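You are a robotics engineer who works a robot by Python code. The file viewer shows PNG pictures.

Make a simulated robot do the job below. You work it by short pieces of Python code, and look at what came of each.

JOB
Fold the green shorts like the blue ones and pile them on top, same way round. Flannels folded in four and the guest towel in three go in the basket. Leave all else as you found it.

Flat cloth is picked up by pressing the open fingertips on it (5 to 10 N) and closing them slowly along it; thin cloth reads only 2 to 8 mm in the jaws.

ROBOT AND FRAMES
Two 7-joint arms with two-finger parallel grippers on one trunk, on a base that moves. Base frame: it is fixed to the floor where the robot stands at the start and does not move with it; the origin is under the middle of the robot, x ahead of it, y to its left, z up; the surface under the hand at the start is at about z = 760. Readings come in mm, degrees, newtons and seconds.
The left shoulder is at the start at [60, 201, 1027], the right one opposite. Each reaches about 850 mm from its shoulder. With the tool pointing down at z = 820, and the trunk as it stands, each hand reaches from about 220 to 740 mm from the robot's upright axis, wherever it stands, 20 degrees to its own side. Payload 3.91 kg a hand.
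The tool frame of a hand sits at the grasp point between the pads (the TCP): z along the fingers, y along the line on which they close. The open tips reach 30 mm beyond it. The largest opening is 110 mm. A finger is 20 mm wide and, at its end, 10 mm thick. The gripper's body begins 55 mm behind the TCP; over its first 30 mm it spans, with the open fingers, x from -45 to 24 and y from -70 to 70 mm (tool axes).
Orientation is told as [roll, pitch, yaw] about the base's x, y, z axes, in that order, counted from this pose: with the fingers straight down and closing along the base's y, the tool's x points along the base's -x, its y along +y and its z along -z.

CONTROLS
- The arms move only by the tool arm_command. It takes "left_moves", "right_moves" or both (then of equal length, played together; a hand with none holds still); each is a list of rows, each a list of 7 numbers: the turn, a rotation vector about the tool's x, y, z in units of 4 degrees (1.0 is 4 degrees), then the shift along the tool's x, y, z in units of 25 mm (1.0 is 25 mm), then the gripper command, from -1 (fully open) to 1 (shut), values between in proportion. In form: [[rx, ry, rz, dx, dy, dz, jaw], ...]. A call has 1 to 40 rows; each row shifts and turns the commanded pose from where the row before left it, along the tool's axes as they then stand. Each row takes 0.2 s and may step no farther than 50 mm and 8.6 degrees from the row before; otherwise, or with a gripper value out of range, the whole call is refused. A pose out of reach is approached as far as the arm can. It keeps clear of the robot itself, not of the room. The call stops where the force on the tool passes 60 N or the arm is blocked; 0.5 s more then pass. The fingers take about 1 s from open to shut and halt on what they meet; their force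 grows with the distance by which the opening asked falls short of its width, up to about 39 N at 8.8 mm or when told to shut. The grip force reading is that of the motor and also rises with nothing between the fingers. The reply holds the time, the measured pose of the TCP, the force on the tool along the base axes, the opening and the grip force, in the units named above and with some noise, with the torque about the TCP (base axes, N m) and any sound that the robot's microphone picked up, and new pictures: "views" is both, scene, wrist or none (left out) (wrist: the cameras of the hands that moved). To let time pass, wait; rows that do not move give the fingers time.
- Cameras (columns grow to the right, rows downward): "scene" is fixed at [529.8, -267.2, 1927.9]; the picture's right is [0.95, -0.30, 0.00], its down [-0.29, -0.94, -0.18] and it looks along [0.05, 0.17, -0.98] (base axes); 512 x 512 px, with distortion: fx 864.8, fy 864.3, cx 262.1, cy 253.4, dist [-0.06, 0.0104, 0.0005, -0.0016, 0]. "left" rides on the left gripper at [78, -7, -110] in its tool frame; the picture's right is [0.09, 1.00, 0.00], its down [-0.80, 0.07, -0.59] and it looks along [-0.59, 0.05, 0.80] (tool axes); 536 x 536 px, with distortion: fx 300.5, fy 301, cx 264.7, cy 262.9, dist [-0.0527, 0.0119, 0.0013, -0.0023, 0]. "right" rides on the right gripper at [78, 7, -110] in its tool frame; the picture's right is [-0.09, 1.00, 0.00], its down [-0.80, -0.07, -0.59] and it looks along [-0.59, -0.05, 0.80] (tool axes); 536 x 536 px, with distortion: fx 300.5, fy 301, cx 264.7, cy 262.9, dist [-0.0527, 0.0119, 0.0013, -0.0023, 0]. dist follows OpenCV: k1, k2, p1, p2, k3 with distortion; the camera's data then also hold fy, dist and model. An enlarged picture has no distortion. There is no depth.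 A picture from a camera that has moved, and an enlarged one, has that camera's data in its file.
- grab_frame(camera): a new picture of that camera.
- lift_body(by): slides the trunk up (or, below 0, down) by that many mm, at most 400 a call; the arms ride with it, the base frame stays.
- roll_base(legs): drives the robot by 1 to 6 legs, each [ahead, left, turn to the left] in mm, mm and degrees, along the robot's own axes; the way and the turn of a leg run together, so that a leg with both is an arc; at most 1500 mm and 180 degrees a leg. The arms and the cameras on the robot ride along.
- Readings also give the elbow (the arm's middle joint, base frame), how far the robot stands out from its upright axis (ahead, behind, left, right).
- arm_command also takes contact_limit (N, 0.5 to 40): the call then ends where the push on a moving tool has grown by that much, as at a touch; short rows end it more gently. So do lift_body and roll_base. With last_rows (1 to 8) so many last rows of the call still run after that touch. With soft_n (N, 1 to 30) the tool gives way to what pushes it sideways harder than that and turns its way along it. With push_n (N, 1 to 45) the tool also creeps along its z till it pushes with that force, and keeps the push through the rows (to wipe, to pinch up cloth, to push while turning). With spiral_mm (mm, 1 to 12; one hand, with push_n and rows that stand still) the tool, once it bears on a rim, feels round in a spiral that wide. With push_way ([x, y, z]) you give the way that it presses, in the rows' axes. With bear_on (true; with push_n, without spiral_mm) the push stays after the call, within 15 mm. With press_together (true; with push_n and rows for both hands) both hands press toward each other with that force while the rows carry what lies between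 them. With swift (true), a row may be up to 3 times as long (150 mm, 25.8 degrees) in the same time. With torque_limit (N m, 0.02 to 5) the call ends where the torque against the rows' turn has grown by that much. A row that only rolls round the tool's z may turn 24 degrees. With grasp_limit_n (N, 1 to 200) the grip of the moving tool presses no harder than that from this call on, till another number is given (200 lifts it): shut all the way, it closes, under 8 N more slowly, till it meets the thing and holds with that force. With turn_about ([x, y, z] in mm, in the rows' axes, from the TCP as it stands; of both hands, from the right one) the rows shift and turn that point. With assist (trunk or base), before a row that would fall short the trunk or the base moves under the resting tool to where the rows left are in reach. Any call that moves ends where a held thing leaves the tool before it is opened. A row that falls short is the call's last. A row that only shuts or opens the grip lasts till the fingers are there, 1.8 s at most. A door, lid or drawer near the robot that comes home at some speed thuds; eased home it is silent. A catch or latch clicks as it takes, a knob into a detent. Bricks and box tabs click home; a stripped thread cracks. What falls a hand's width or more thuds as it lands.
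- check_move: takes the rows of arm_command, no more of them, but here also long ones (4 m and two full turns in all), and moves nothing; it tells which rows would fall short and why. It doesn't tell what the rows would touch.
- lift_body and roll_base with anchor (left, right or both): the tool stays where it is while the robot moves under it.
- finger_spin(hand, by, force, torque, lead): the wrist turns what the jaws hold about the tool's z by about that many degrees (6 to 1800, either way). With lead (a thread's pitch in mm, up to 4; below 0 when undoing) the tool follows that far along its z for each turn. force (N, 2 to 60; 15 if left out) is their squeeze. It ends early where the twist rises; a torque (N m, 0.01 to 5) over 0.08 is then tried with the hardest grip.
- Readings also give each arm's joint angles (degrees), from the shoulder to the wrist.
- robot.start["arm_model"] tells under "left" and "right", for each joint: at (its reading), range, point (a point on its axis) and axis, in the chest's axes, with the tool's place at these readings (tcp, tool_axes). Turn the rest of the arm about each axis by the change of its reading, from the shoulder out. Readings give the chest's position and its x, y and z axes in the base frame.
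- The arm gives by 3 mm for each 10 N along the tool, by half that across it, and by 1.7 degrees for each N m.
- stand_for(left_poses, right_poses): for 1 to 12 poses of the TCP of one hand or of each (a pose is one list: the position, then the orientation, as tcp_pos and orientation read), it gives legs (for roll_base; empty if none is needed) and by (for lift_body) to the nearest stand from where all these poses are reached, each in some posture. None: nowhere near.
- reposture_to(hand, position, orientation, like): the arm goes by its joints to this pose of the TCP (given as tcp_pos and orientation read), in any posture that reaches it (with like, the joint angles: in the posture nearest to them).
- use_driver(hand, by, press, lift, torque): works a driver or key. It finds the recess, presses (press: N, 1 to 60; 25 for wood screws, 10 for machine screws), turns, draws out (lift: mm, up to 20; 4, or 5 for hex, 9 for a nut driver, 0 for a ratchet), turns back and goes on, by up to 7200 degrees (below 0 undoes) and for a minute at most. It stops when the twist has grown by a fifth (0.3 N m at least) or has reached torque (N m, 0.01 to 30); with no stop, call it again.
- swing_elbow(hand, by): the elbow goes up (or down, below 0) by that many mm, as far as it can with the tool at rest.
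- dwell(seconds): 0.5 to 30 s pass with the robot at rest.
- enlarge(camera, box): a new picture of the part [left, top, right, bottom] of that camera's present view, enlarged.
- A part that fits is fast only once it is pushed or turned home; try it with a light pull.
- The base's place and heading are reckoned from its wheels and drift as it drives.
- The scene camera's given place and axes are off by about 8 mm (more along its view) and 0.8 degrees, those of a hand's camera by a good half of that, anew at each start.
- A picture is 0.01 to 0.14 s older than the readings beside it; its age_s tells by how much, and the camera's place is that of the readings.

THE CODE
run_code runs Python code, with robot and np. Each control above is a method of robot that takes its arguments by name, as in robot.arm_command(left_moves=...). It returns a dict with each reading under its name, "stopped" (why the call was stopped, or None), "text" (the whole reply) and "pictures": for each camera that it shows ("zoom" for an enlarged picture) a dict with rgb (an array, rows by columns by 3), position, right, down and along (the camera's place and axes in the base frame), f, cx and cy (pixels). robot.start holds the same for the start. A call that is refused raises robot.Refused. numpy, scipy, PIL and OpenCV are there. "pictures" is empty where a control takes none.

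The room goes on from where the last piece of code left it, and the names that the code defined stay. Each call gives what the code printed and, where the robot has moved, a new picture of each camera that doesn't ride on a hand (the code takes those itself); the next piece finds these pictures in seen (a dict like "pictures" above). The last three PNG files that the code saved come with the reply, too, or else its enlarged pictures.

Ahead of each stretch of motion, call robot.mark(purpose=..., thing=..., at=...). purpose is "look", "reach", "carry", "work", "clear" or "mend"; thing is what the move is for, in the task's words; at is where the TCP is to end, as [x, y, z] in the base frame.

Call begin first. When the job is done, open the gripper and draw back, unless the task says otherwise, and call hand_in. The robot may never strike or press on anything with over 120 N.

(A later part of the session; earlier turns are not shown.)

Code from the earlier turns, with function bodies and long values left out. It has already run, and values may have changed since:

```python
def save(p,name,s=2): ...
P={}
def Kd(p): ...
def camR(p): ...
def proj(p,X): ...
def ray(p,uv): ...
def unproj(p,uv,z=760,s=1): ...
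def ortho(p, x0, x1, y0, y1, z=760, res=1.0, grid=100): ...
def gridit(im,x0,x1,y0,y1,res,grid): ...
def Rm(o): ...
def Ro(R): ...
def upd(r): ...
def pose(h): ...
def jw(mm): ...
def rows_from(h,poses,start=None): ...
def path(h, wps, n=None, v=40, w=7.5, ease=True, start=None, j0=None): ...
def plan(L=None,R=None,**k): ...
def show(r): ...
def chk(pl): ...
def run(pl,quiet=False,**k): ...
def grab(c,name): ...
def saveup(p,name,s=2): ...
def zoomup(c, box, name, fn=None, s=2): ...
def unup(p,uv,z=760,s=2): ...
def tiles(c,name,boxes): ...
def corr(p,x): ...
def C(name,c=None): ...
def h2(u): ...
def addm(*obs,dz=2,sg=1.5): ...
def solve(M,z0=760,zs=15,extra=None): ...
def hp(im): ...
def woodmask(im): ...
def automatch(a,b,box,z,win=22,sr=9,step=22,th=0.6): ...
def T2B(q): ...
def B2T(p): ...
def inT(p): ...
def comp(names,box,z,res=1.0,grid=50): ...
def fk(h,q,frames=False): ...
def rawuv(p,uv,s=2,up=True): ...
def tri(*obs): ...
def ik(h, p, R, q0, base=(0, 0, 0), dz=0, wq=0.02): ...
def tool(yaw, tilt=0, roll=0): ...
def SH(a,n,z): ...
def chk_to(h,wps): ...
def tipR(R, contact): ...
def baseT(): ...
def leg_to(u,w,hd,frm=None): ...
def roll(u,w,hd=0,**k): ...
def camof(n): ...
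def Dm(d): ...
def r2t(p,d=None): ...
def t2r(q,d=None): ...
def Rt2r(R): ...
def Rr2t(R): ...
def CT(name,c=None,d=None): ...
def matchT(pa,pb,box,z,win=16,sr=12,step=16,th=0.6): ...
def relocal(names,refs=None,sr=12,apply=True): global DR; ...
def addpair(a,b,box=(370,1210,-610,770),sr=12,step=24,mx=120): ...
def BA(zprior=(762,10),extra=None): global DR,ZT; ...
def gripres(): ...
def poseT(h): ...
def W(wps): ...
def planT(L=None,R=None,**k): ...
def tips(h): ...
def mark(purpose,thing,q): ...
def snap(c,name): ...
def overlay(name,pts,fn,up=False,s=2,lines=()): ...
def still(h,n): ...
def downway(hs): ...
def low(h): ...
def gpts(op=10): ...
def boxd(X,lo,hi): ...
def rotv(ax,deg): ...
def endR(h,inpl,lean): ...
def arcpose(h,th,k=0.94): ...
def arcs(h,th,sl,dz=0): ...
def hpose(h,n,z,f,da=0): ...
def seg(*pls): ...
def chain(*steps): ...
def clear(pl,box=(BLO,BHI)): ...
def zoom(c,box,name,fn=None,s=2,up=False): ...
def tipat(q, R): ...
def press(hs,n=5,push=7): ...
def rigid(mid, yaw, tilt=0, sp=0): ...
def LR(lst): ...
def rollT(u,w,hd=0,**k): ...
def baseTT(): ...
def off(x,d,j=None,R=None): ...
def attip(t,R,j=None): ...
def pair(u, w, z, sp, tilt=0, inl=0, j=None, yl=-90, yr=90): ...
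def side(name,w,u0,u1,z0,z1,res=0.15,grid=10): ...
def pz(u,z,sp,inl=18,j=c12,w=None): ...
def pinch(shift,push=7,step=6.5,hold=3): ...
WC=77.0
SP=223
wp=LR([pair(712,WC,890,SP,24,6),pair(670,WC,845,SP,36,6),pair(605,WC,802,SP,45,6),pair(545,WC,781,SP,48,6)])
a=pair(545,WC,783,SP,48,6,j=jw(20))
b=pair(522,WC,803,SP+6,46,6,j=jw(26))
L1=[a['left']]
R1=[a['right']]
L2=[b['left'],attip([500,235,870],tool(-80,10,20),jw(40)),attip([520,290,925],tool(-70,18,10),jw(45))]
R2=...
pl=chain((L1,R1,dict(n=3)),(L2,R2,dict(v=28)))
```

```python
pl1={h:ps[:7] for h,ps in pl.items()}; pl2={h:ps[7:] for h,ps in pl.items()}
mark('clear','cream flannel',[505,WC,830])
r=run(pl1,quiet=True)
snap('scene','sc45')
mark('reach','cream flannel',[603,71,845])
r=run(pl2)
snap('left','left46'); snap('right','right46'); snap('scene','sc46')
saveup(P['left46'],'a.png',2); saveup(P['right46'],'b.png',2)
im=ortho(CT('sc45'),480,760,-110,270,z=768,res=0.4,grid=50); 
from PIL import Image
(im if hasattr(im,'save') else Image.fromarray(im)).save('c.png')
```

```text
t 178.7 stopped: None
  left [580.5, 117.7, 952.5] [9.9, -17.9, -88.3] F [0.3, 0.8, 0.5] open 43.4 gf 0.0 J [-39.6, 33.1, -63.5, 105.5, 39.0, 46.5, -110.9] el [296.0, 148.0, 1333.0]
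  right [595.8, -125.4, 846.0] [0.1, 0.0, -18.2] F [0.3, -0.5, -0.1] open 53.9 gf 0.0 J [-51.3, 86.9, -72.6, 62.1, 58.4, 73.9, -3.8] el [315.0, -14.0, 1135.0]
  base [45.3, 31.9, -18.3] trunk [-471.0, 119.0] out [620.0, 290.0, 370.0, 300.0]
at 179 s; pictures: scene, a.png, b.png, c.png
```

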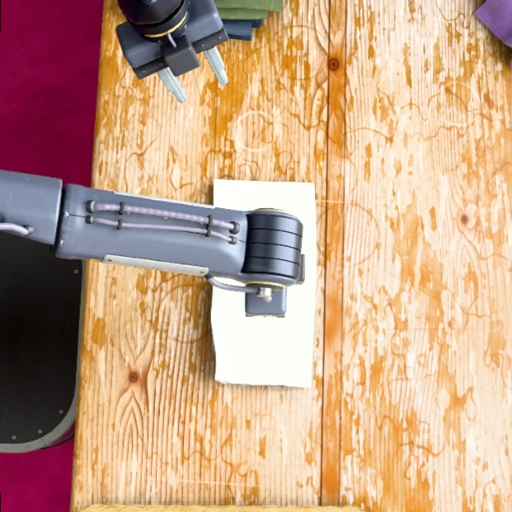

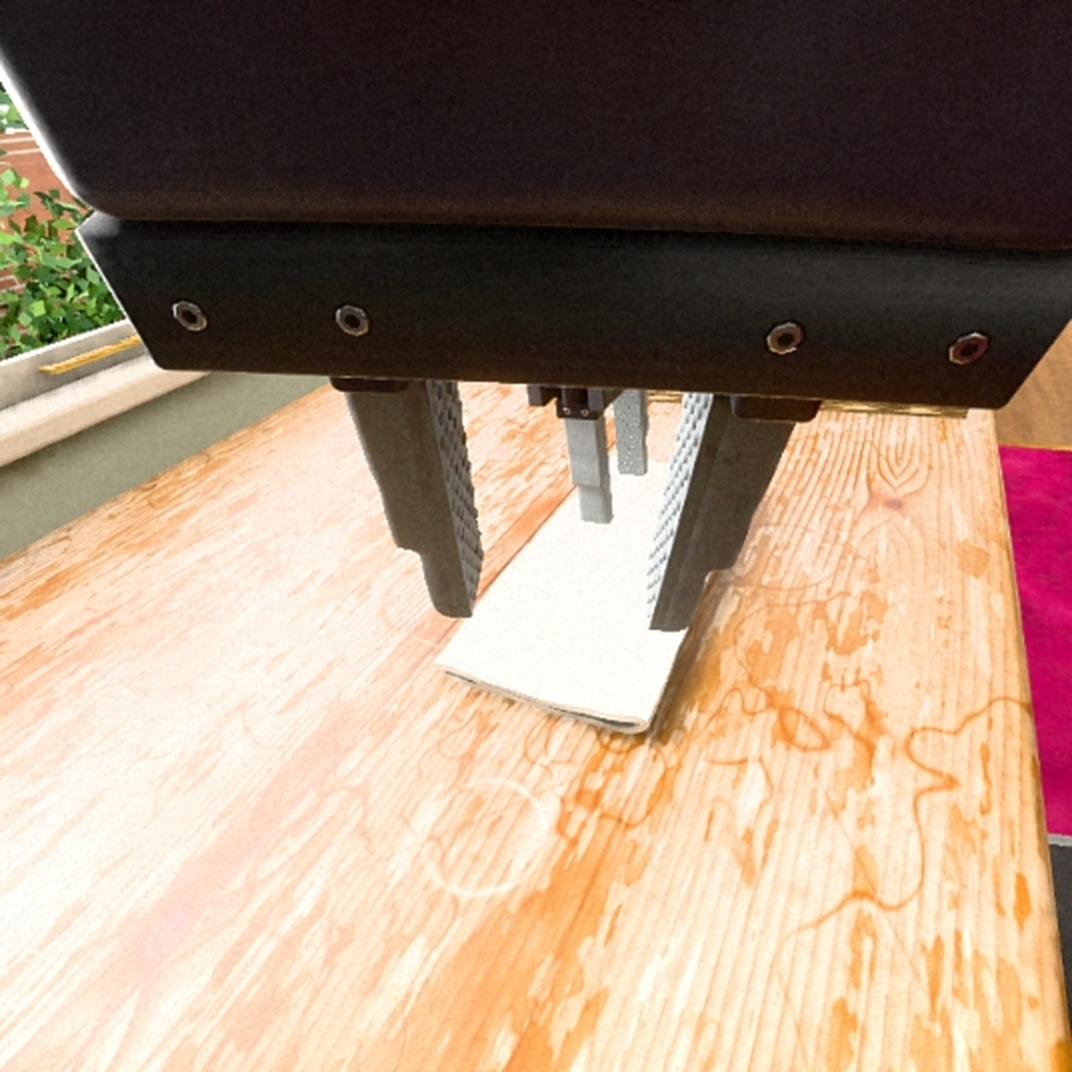

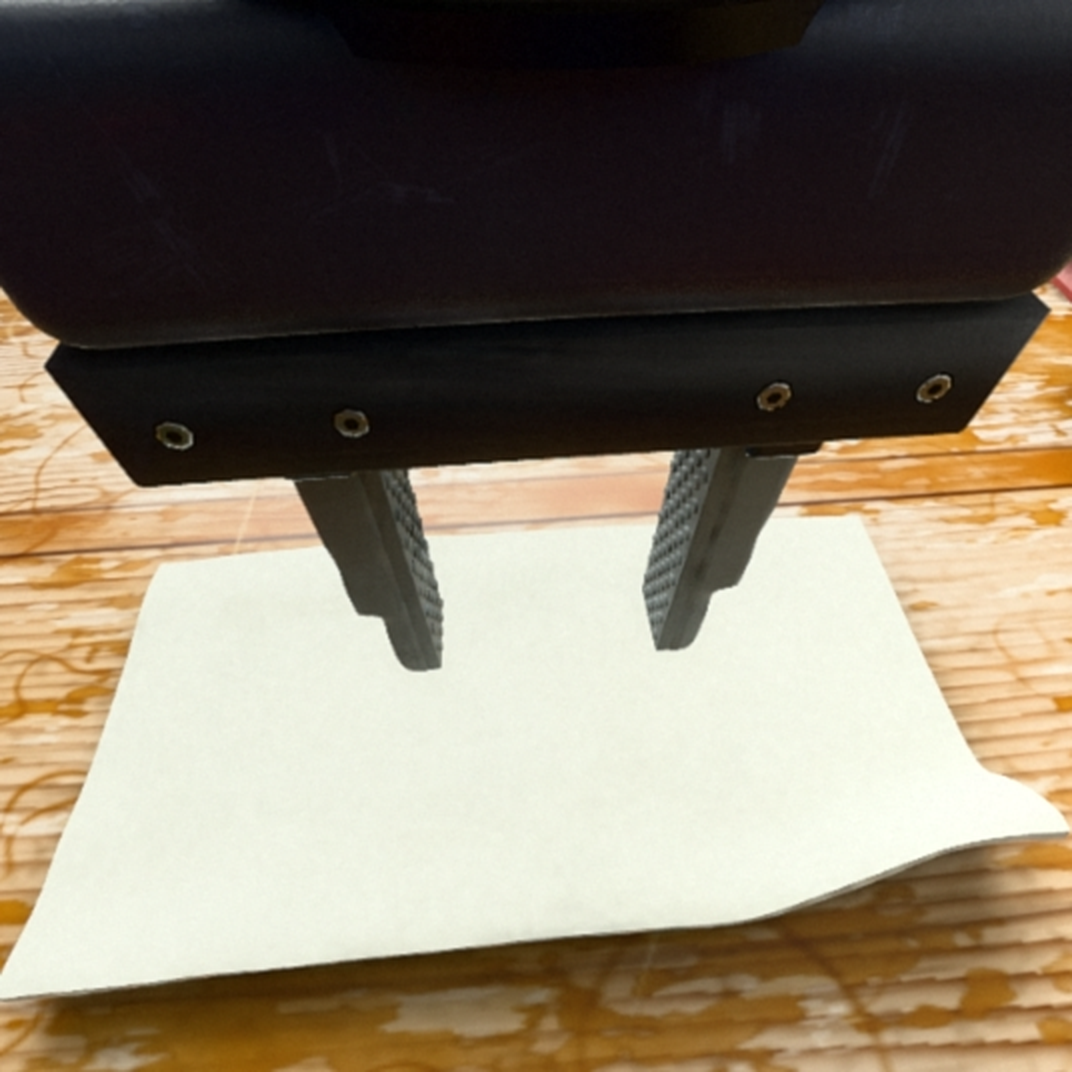

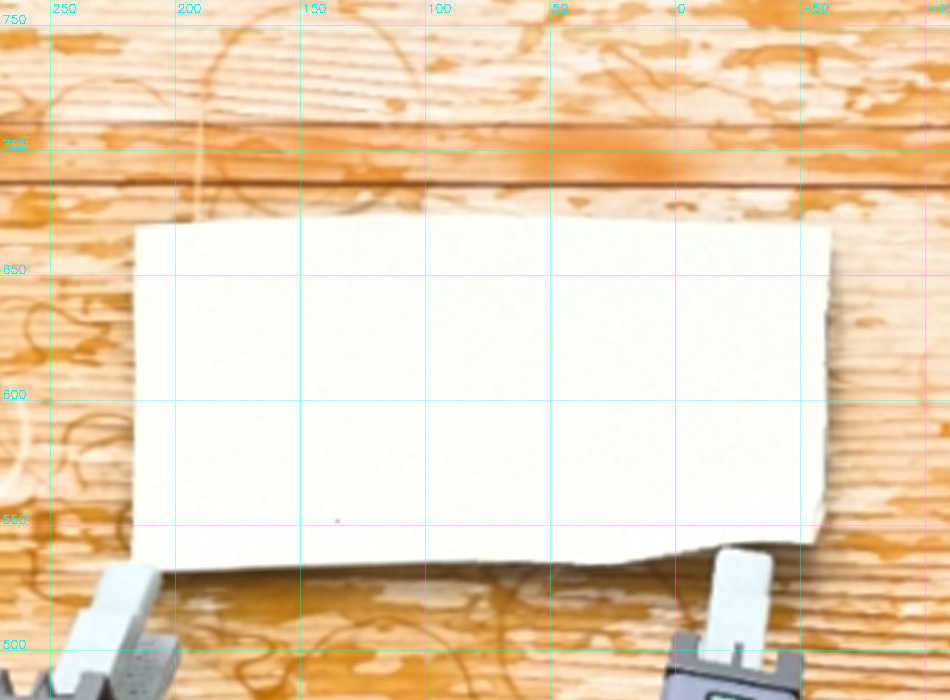

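```python
zoomup('left',[400,560,720,780],'zl46',fn='a.png')
zoomup('right',[760,660,1071,920],'zr46',fn='b.png')
zoom('scene',[180,310,340,420],'sczs46',fn='c.png')
```

```text
at 179 s; pictures: a.png, b.png, c.png
```

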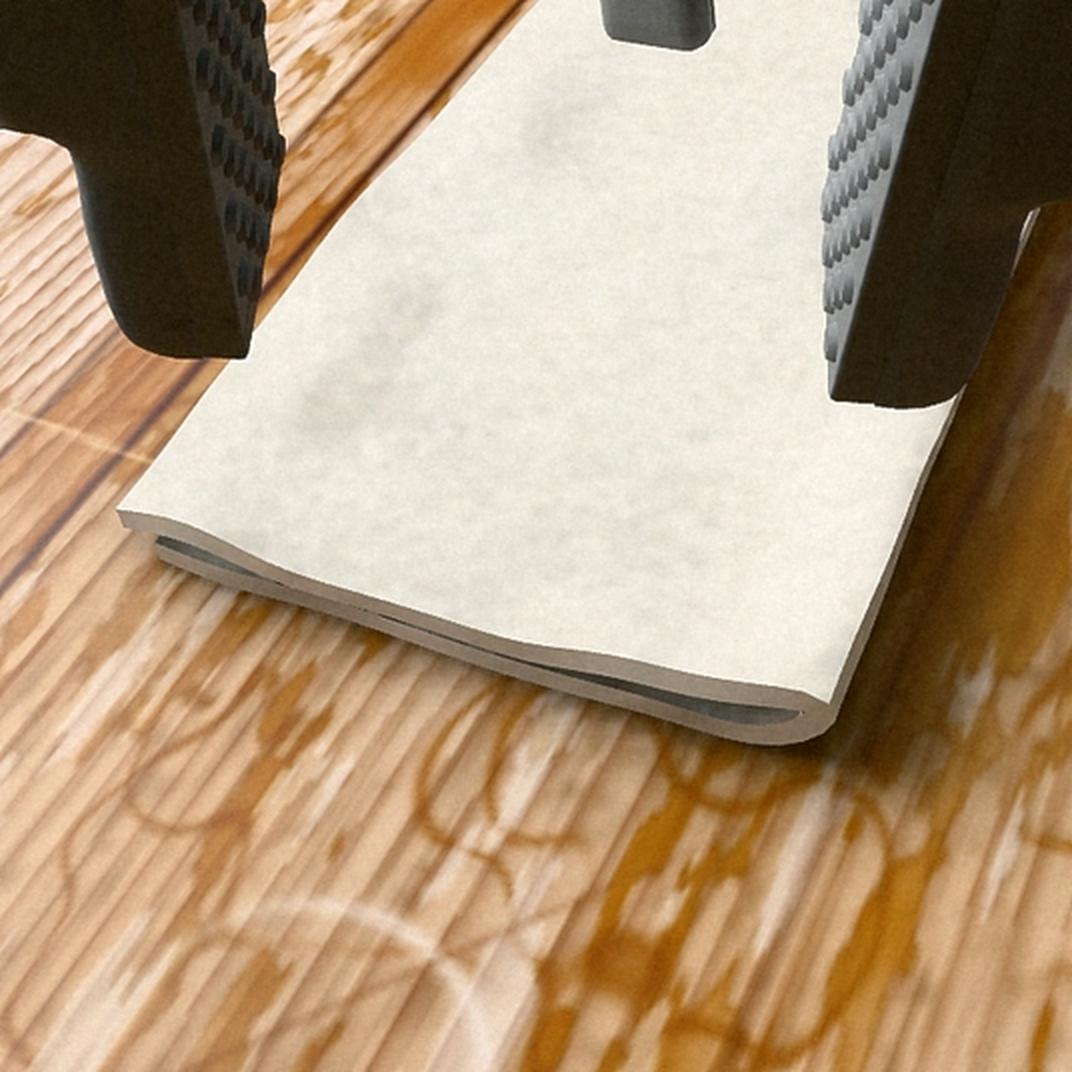

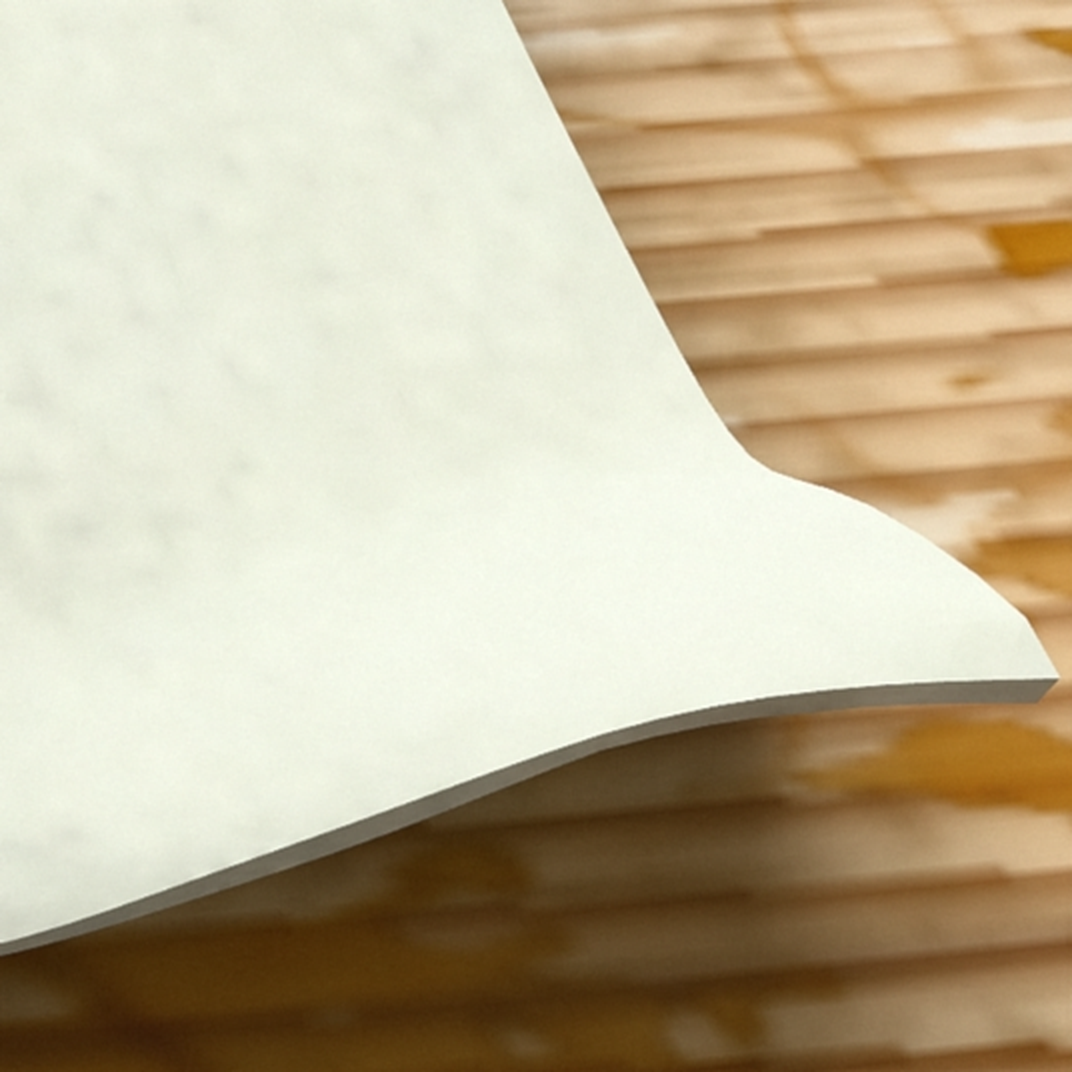

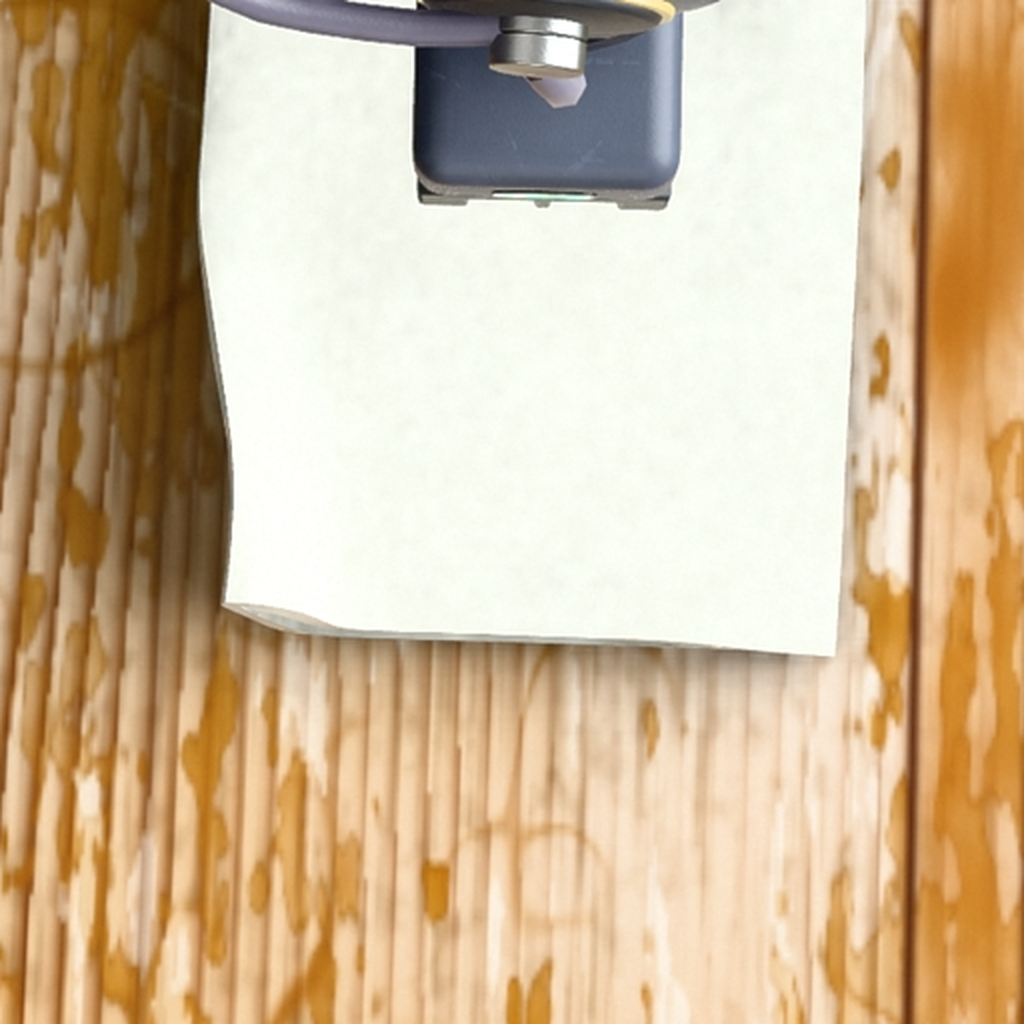

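```python
mark('reach','cream flannel',[602,70,798])
pl=planT(R=[attip([601,70,770],tool(0),jw(55))],v=18)
run(pl,quiet=True)
press(['right'],n=4,push=7)
mark('work','cream flannel',[612,70,796])
pinch({'right':[11,0,0]})
snap('left','left47'); snap('right','right47')
zoomup('left',[400,380,760,780],'zl47',fn='a.png'); saveup(P['right47'],'b.png',2)
```

```text
t 180.9 stopped: None
  left [581.1, 117.4, 953.2] [9.9, -17.9, -88.3] F [0.1, 0.6, 0.2] open 43.4 gf 0.0 J [-39.5, 33.2, -63.4, 105.3, 39.0, 46.6, -110.9] el [297.0, 148.0, 1333.0]
  right [594.0, -126.5, 796.9] [0.1, -0.1, -18.6] F [-0.6, -0.2, 6.3] open 53.9 gf 0.0 J [-49.5, 90.5, -69.3, 62.5, 59.6, 68.5, -4.0] el [323.0, -16.0, 1113.0]
  base [45.3, 31.9, -18.3] trunk [-471.0, 119.0] out [620.0, 290.0, 370.0, 300.0]
{'right': (array([601.6,  69.5, 766.9]), np.float64(766.9))}
t 183.6 stopped: None
  left [580.9, 117.4, 952.6] [9.9, -17.9, -88.3] F [0.5, 0.6, 0.4] open 43.4 gf 0.0 J [-39.4, 33.2, -63.4, 105.4, 39.0, 46.6, -110.9] el [297.0, 148.0, 1333.0]
  right [603.9, -128.5, 796.8] [0.2, -0.2, -18.7] F [-0.3, 1.1, 5.1] open 9.2 gf 38.8 J [-47.8, 90.8, -69.3, 59.3, 59.0, 69.3, -2.7] el [329.0, -23.0, 1108.0]
  base [45.3, 31.9, -18.3] trunk [-471.0, 119.0] out [630.0, 290.0, 370.0, 300.0]
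{'right': (array([611.7,  70.8, 766.8]), np.float64(766.8))}
at 185 s; pictures: scene, a.png, b.png
```

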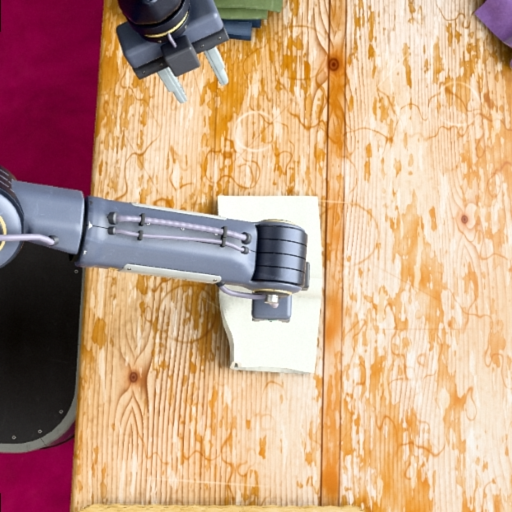

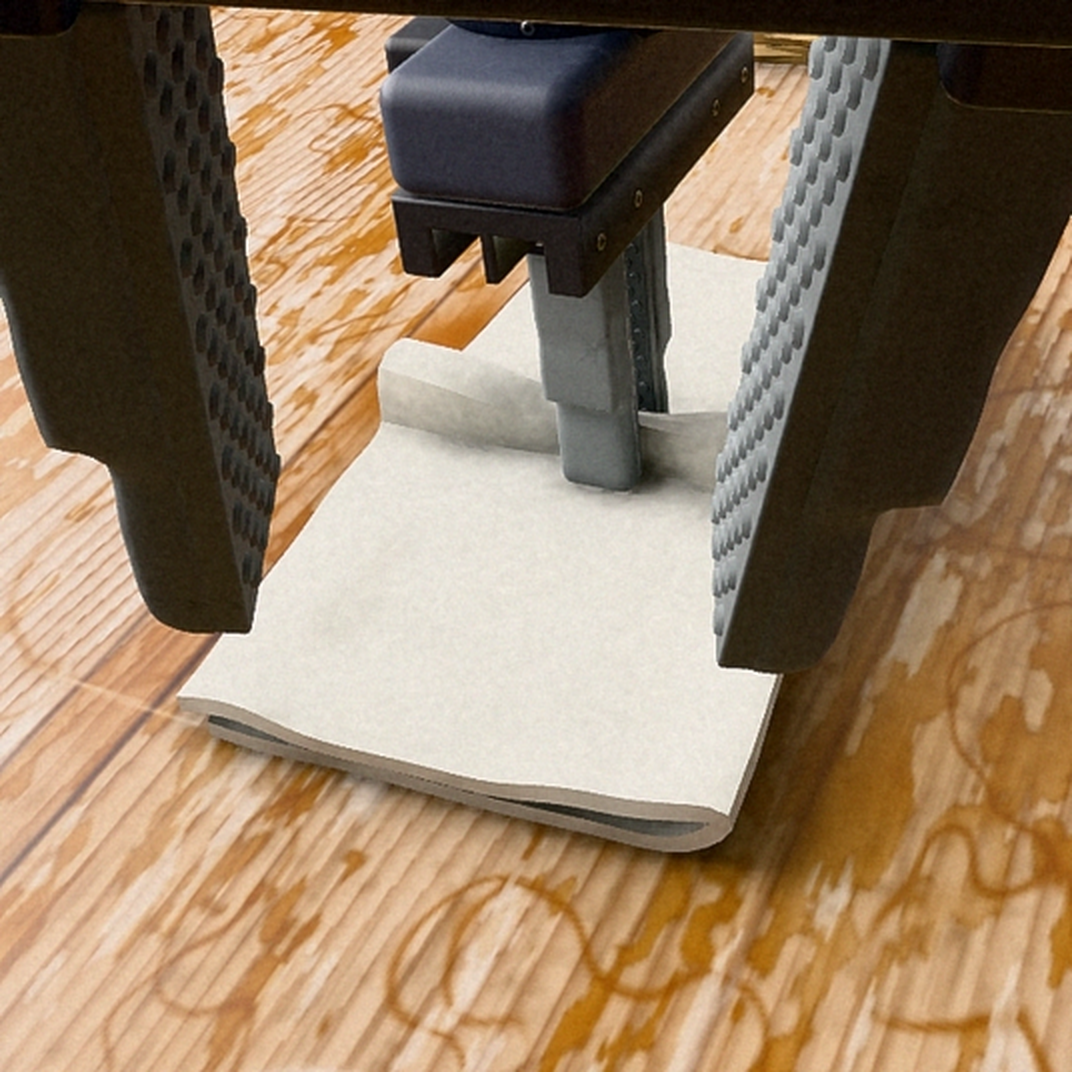

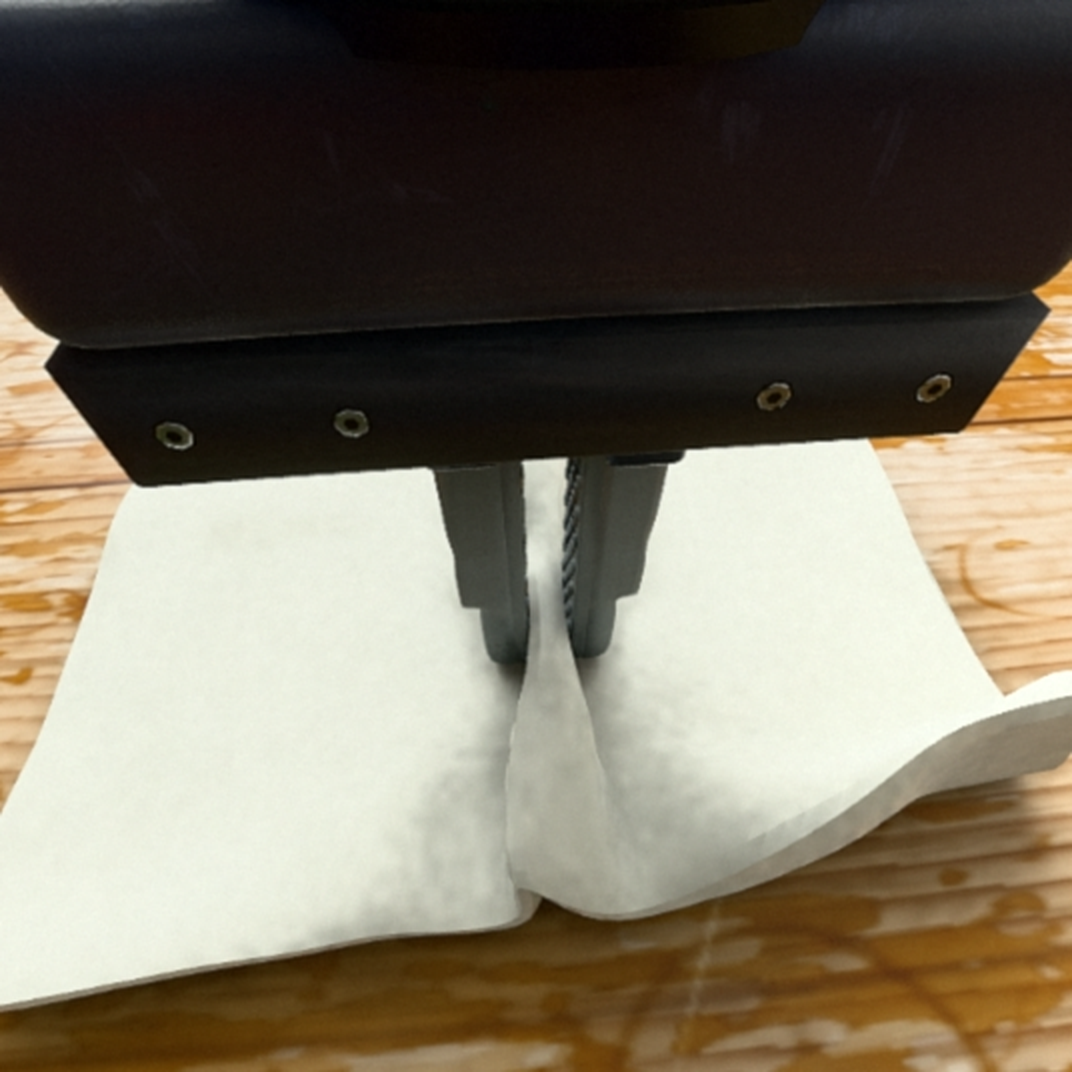

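```python
mark('carry','cream flannel',[595,40,990])
pl=planT(R=[attip([610,70,850],tool(0)),attip([603,62,915],tool(0)),attip([595,40,960],tool(0))],v=24)
run(pl)
snap('left','left48'); snap('right','right48'); snap('scene','sc48')
saveup(P['left48'],'a.png',2); saveup(P['right48'],'b.png',2)
```

```text
t 187.9 stopped: None
  left [580.9, 117.2, 952.7] [9.9, -17.9, -88.3] F [0.1, 0.7, 0.4] open 43.4 gf 0.1 J [-39.5, 33.2, -63.4, 105.4, 38.9, 46.6, -110.9] el [296.0, 148.0, 1333.0]
  right [578.3, -153.5, 986.7] [0.1, 0.2, -18.8] F [0.5, -0.1, -0.5] open 8.8 gf 39.1 J [-53.5, 73.1, -77.5, 60.4, 49.3, 86.6, -3.2] el [288.0, -38.0, 1208.0]
  base [45.3, 31.9, -18.3] trunk [-471.0, 119.0] out [610.0, 290.0, 370.0, 300.0]
at 190 s; pictures: scene, a.png, b.png
```

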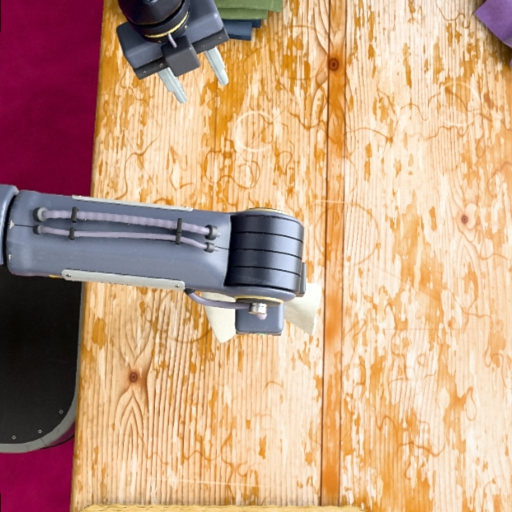

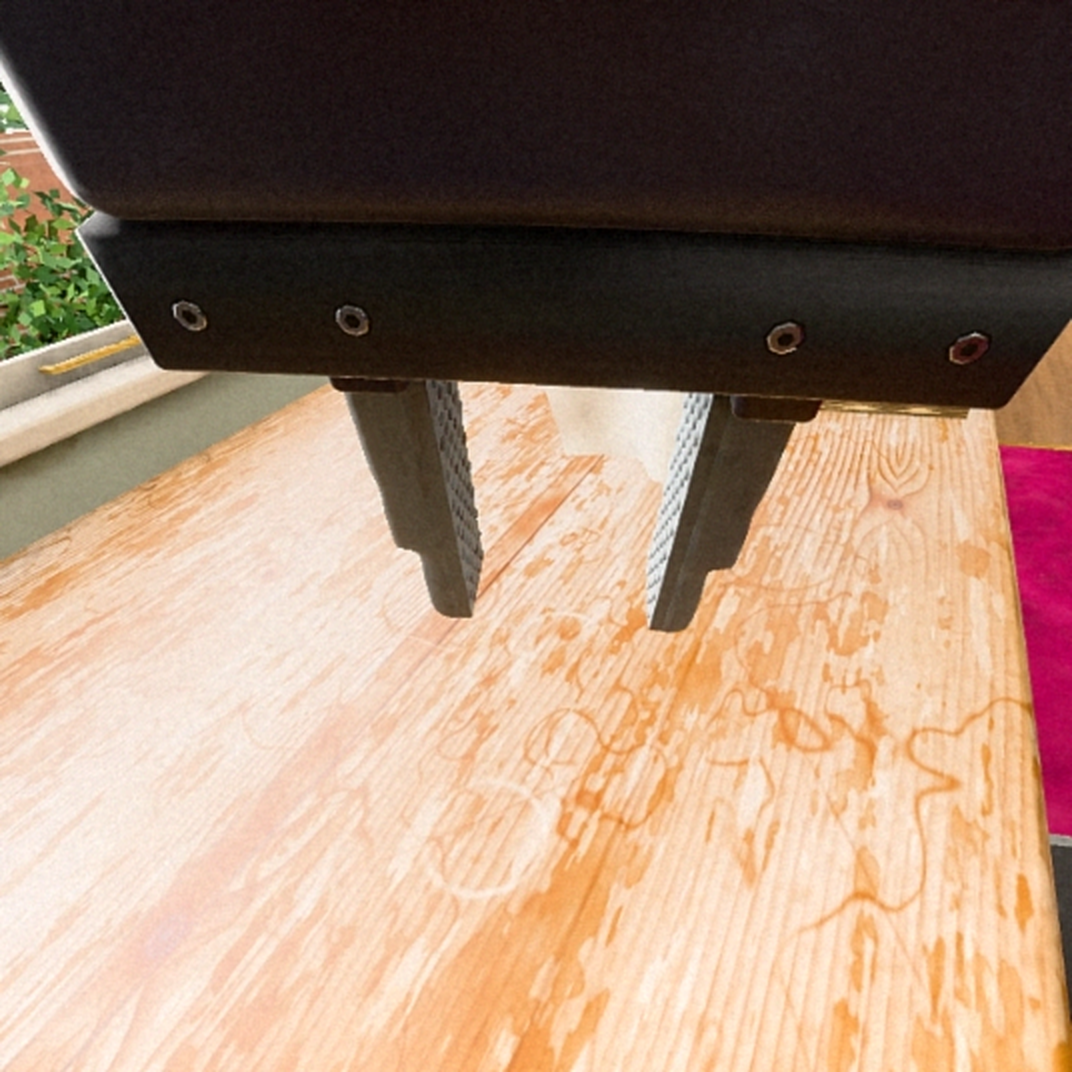

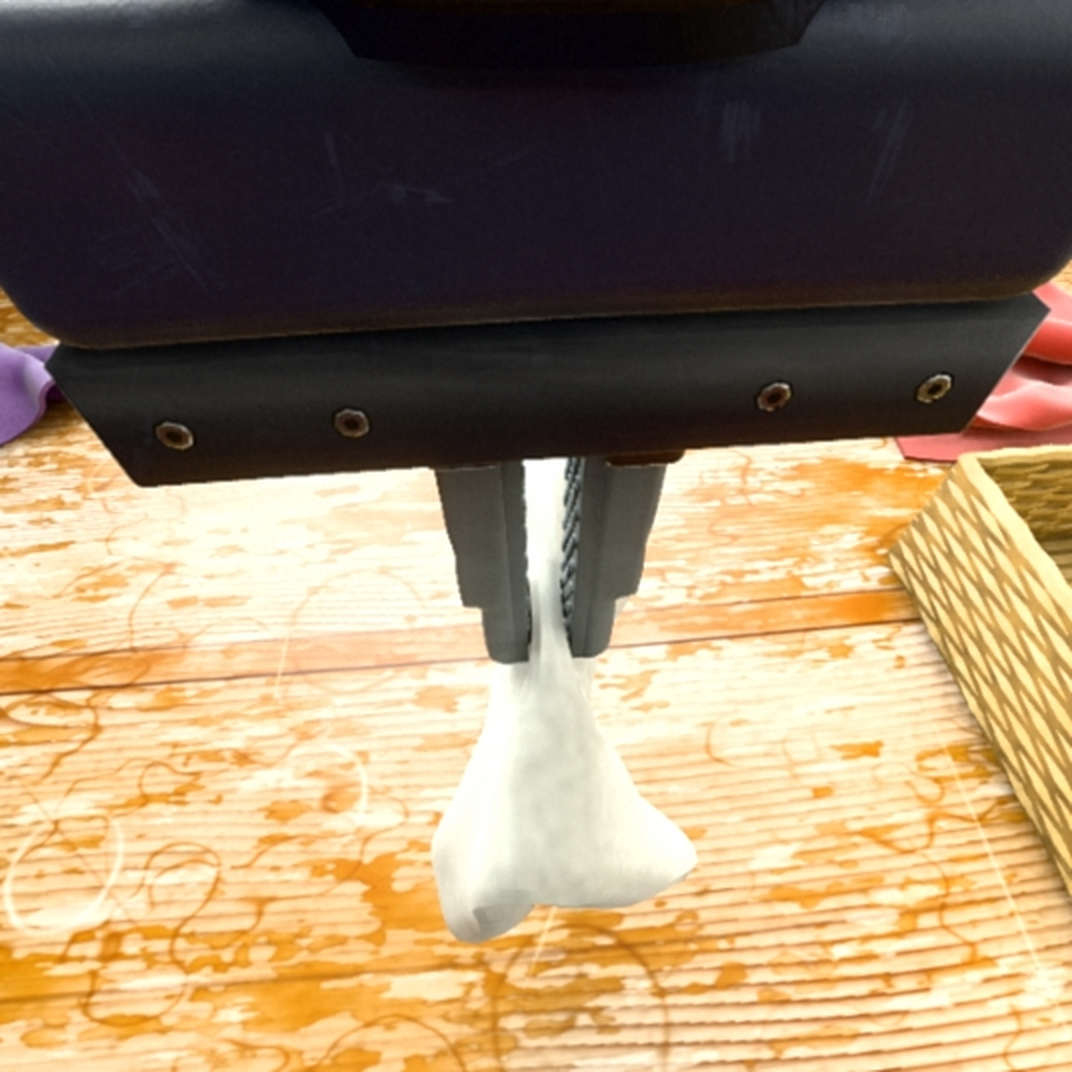

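```python
zoomup('left',[500,330,760,540],'zl48',fn='a.png')
zoomup('right',[380,620,740,980],'zr48',fn='b.png')
zoom('scene',[180,240,350,380],'sczs48',fn='c.png')
```

```text
at 191 s; pictures: a.png, b.png, c.png
```

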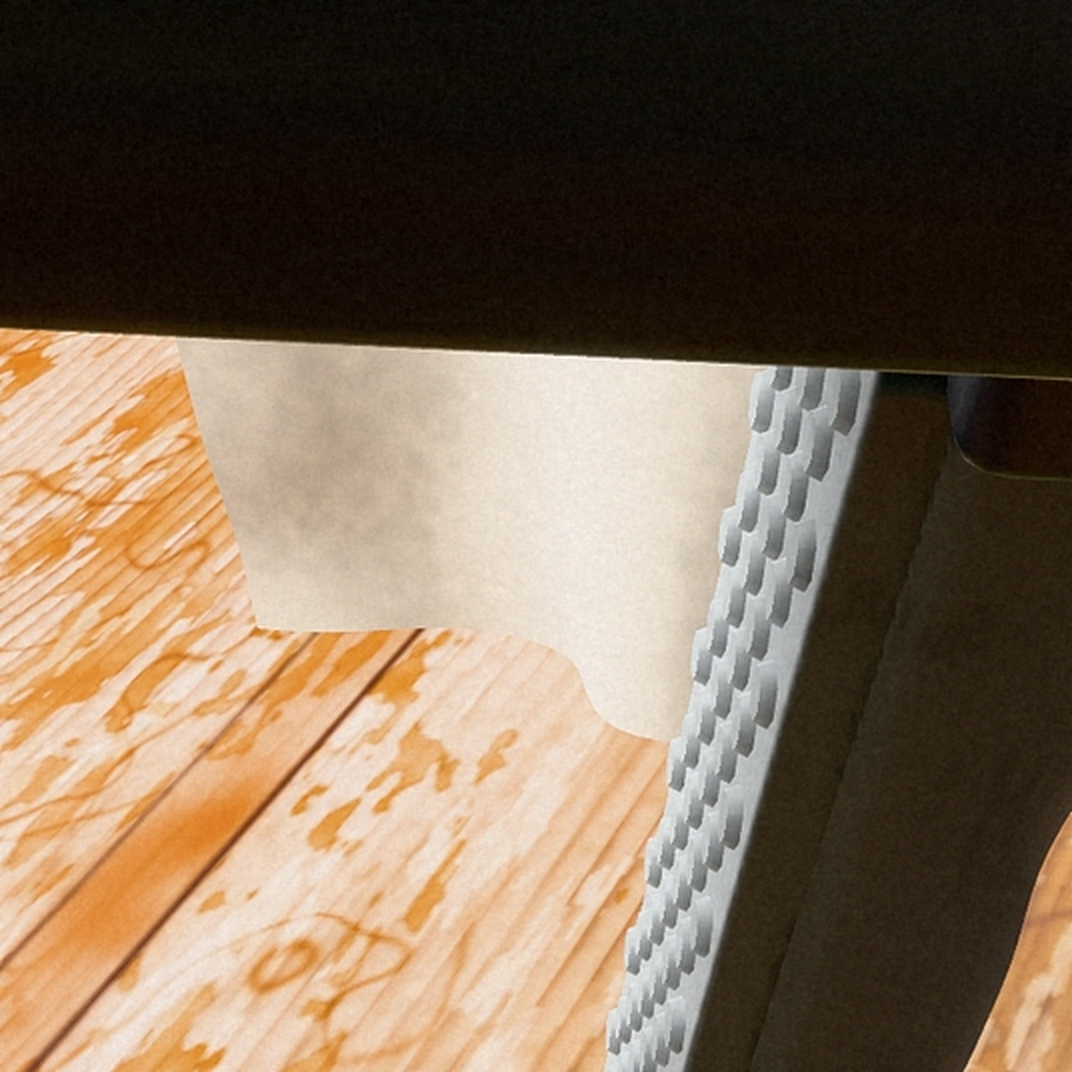

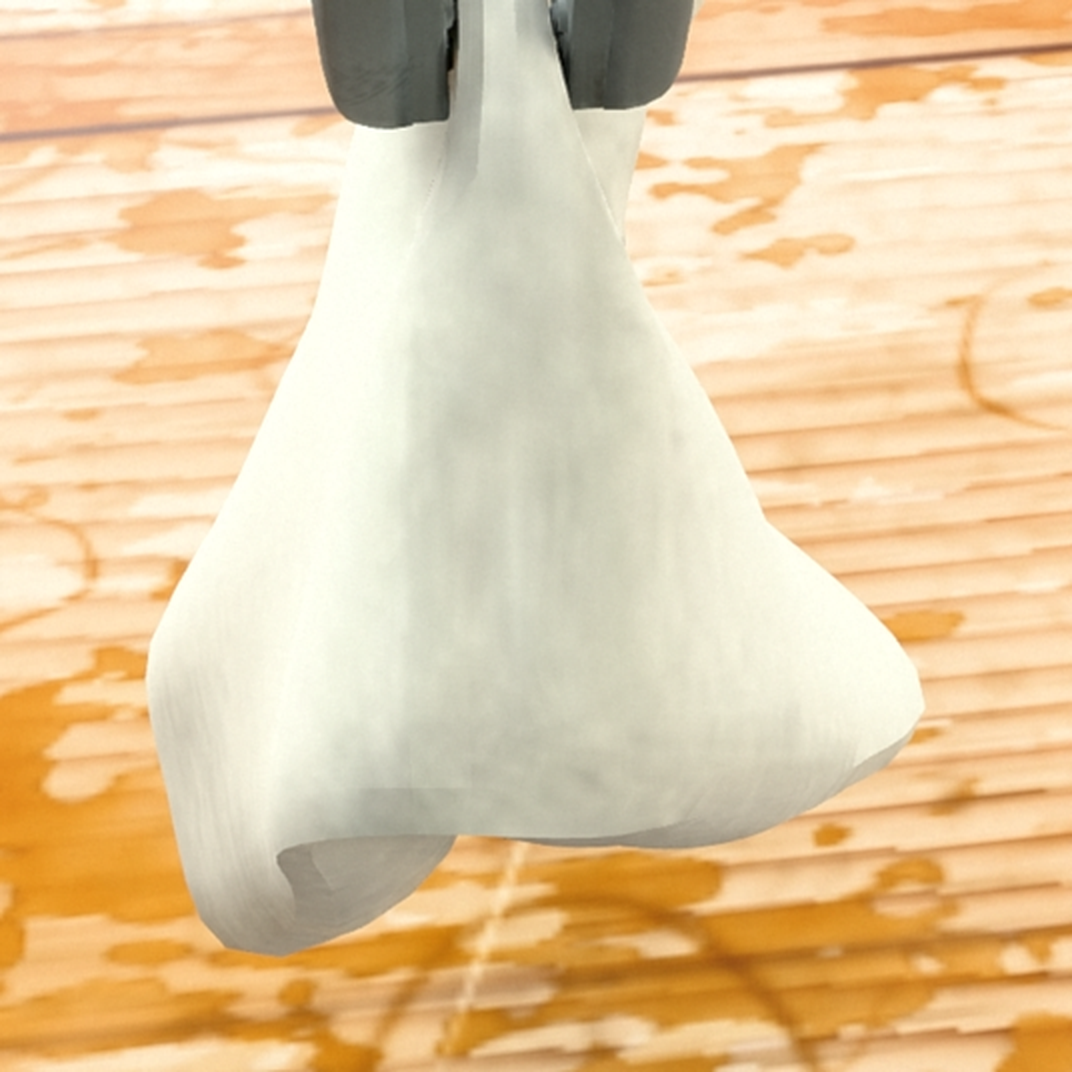

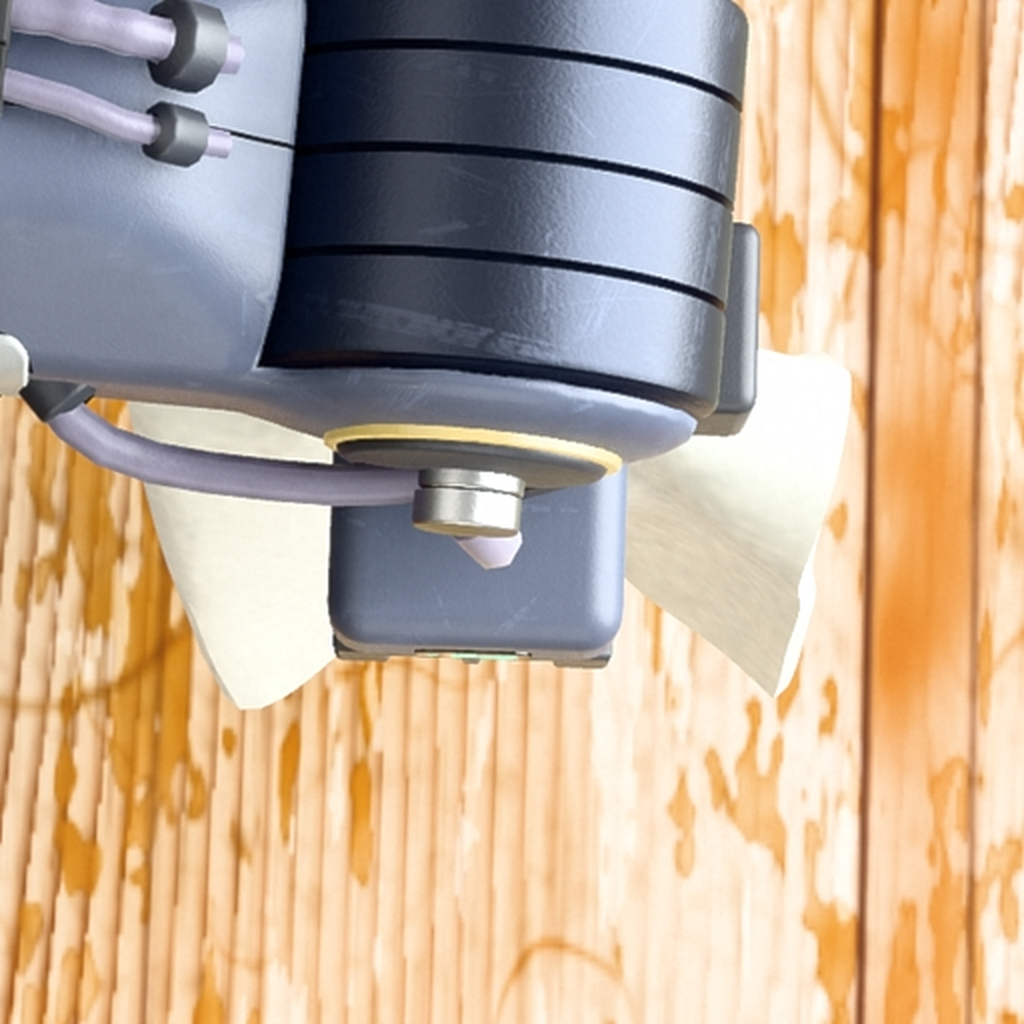

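```python
WALLS={'near':([381,-600,760],[397,-210,857]),'far':([726,-600,760],[743,-210,857]),'left':([381,-229,760],[743,-210,857]),'right':([381,-600,760],[743,-583,857])}
def clearB(pl):
    for h,ps in pl.items():
        X=[r2t(p)+gpts((1-j)*55)@Rr2t(R).T for p,R,j in ps]
        print(h,len(ps),'rows',{k:round(min(boxd(x,*b) for x in X)) for k,b in WALLS.items()},'min z',round(min(x[:,2].min() for x in X),1))
    if len(pl)==2:
        print('hands apart',round(min(np.linalg.norm((a[0]+gpts((1-a[2])*55)@a[1].T)[:,None]-(b[0]+gpts((1-b[2])*55)@b[1].T)[None],axis=2).min() for a,b in zip(pl['left'],pl['right']))))
UF=482
carry=[attip([565,-60,1008],tool(0)),attip([505,-260,1022],tool(0,0,-4)),attip([UF+2,-450,1000],tool(0,0,-10)),attip([UF,-535,955],tool(0,0,-16))]
lay=[attip([UF,-556,905],tool(0,0,-24)),attip([UF,-525,858],tool(0,0,-32)),attip([UF,-470,815],tool(0,0,-38)),attip([UF,-422,792],tool(0,0,-40))]
pl=planT(R=carry,v=36); clearB(pl)
pl_=chain((None,carry,dict(v=36)),(None,lay,dict(v=22))); clearB(pl_); print(len(pl_['right'])); print(chk({'right':pl_['right'][:40]})['text'][:400])
```

```text
right 17 rows {'near': 123, 'far': 248, 'left': 166, 'right': 110} min z 954.2
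right 29 rows {'near': 14, 'far': 199, 'left': 51, 'right': 44} min z 787.1
29
every row is in reach
every row is in reach
at 191 s; pictures: scene
```

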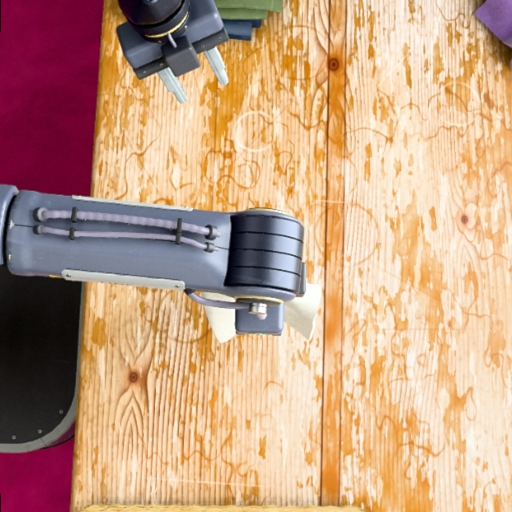

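```python
mark('carry','cream flannel',[UF,-527,984])
run(pl)
snap('right','right49')
saveup(P['right49'],'a.png',2)
def sv(im,fn): (im if hasattr(im,'save') else Image.fromarray(im)).save(fn)
sv(ortho(CT('right49'),330,800,-660,-160,z=855,res=0.5,grid=50),'b.png')
sv(ortho(CT('right49'),330,800,-660,-160,z=768,res=0.5,grid=50),'c.png')
```

```text
t 195.6 stopped: None
  left [580.5, 116.0, 953.0] [9.9, -17.8, -88.3] F [-0.2, 0.6, 0.1] open 43.4 gf 0.1 J [-39.5, 33.2, -63.4, 105.5, 39.0, 46.5, -110.9] el [297.0, 148.0, 1333.0]
  right [294.1, -654.6, 985.1] [-15.9, 0.1, -18.4] F [0.1, -0.5, -0.7] open 8.7 gf 38.1 J [-7.5, 49.3, -82.1, 72.2, 32.2, 63.7, -60.7] el [266.0, -299.0, 1246.0]
  base [45.3, 31.9, -18.3] trunk [-471.0, 119.0] out [530.0, 290.0, 370.0, 610.0]
at 196 s; pictures: scene, a.png, b.png, c.png
```

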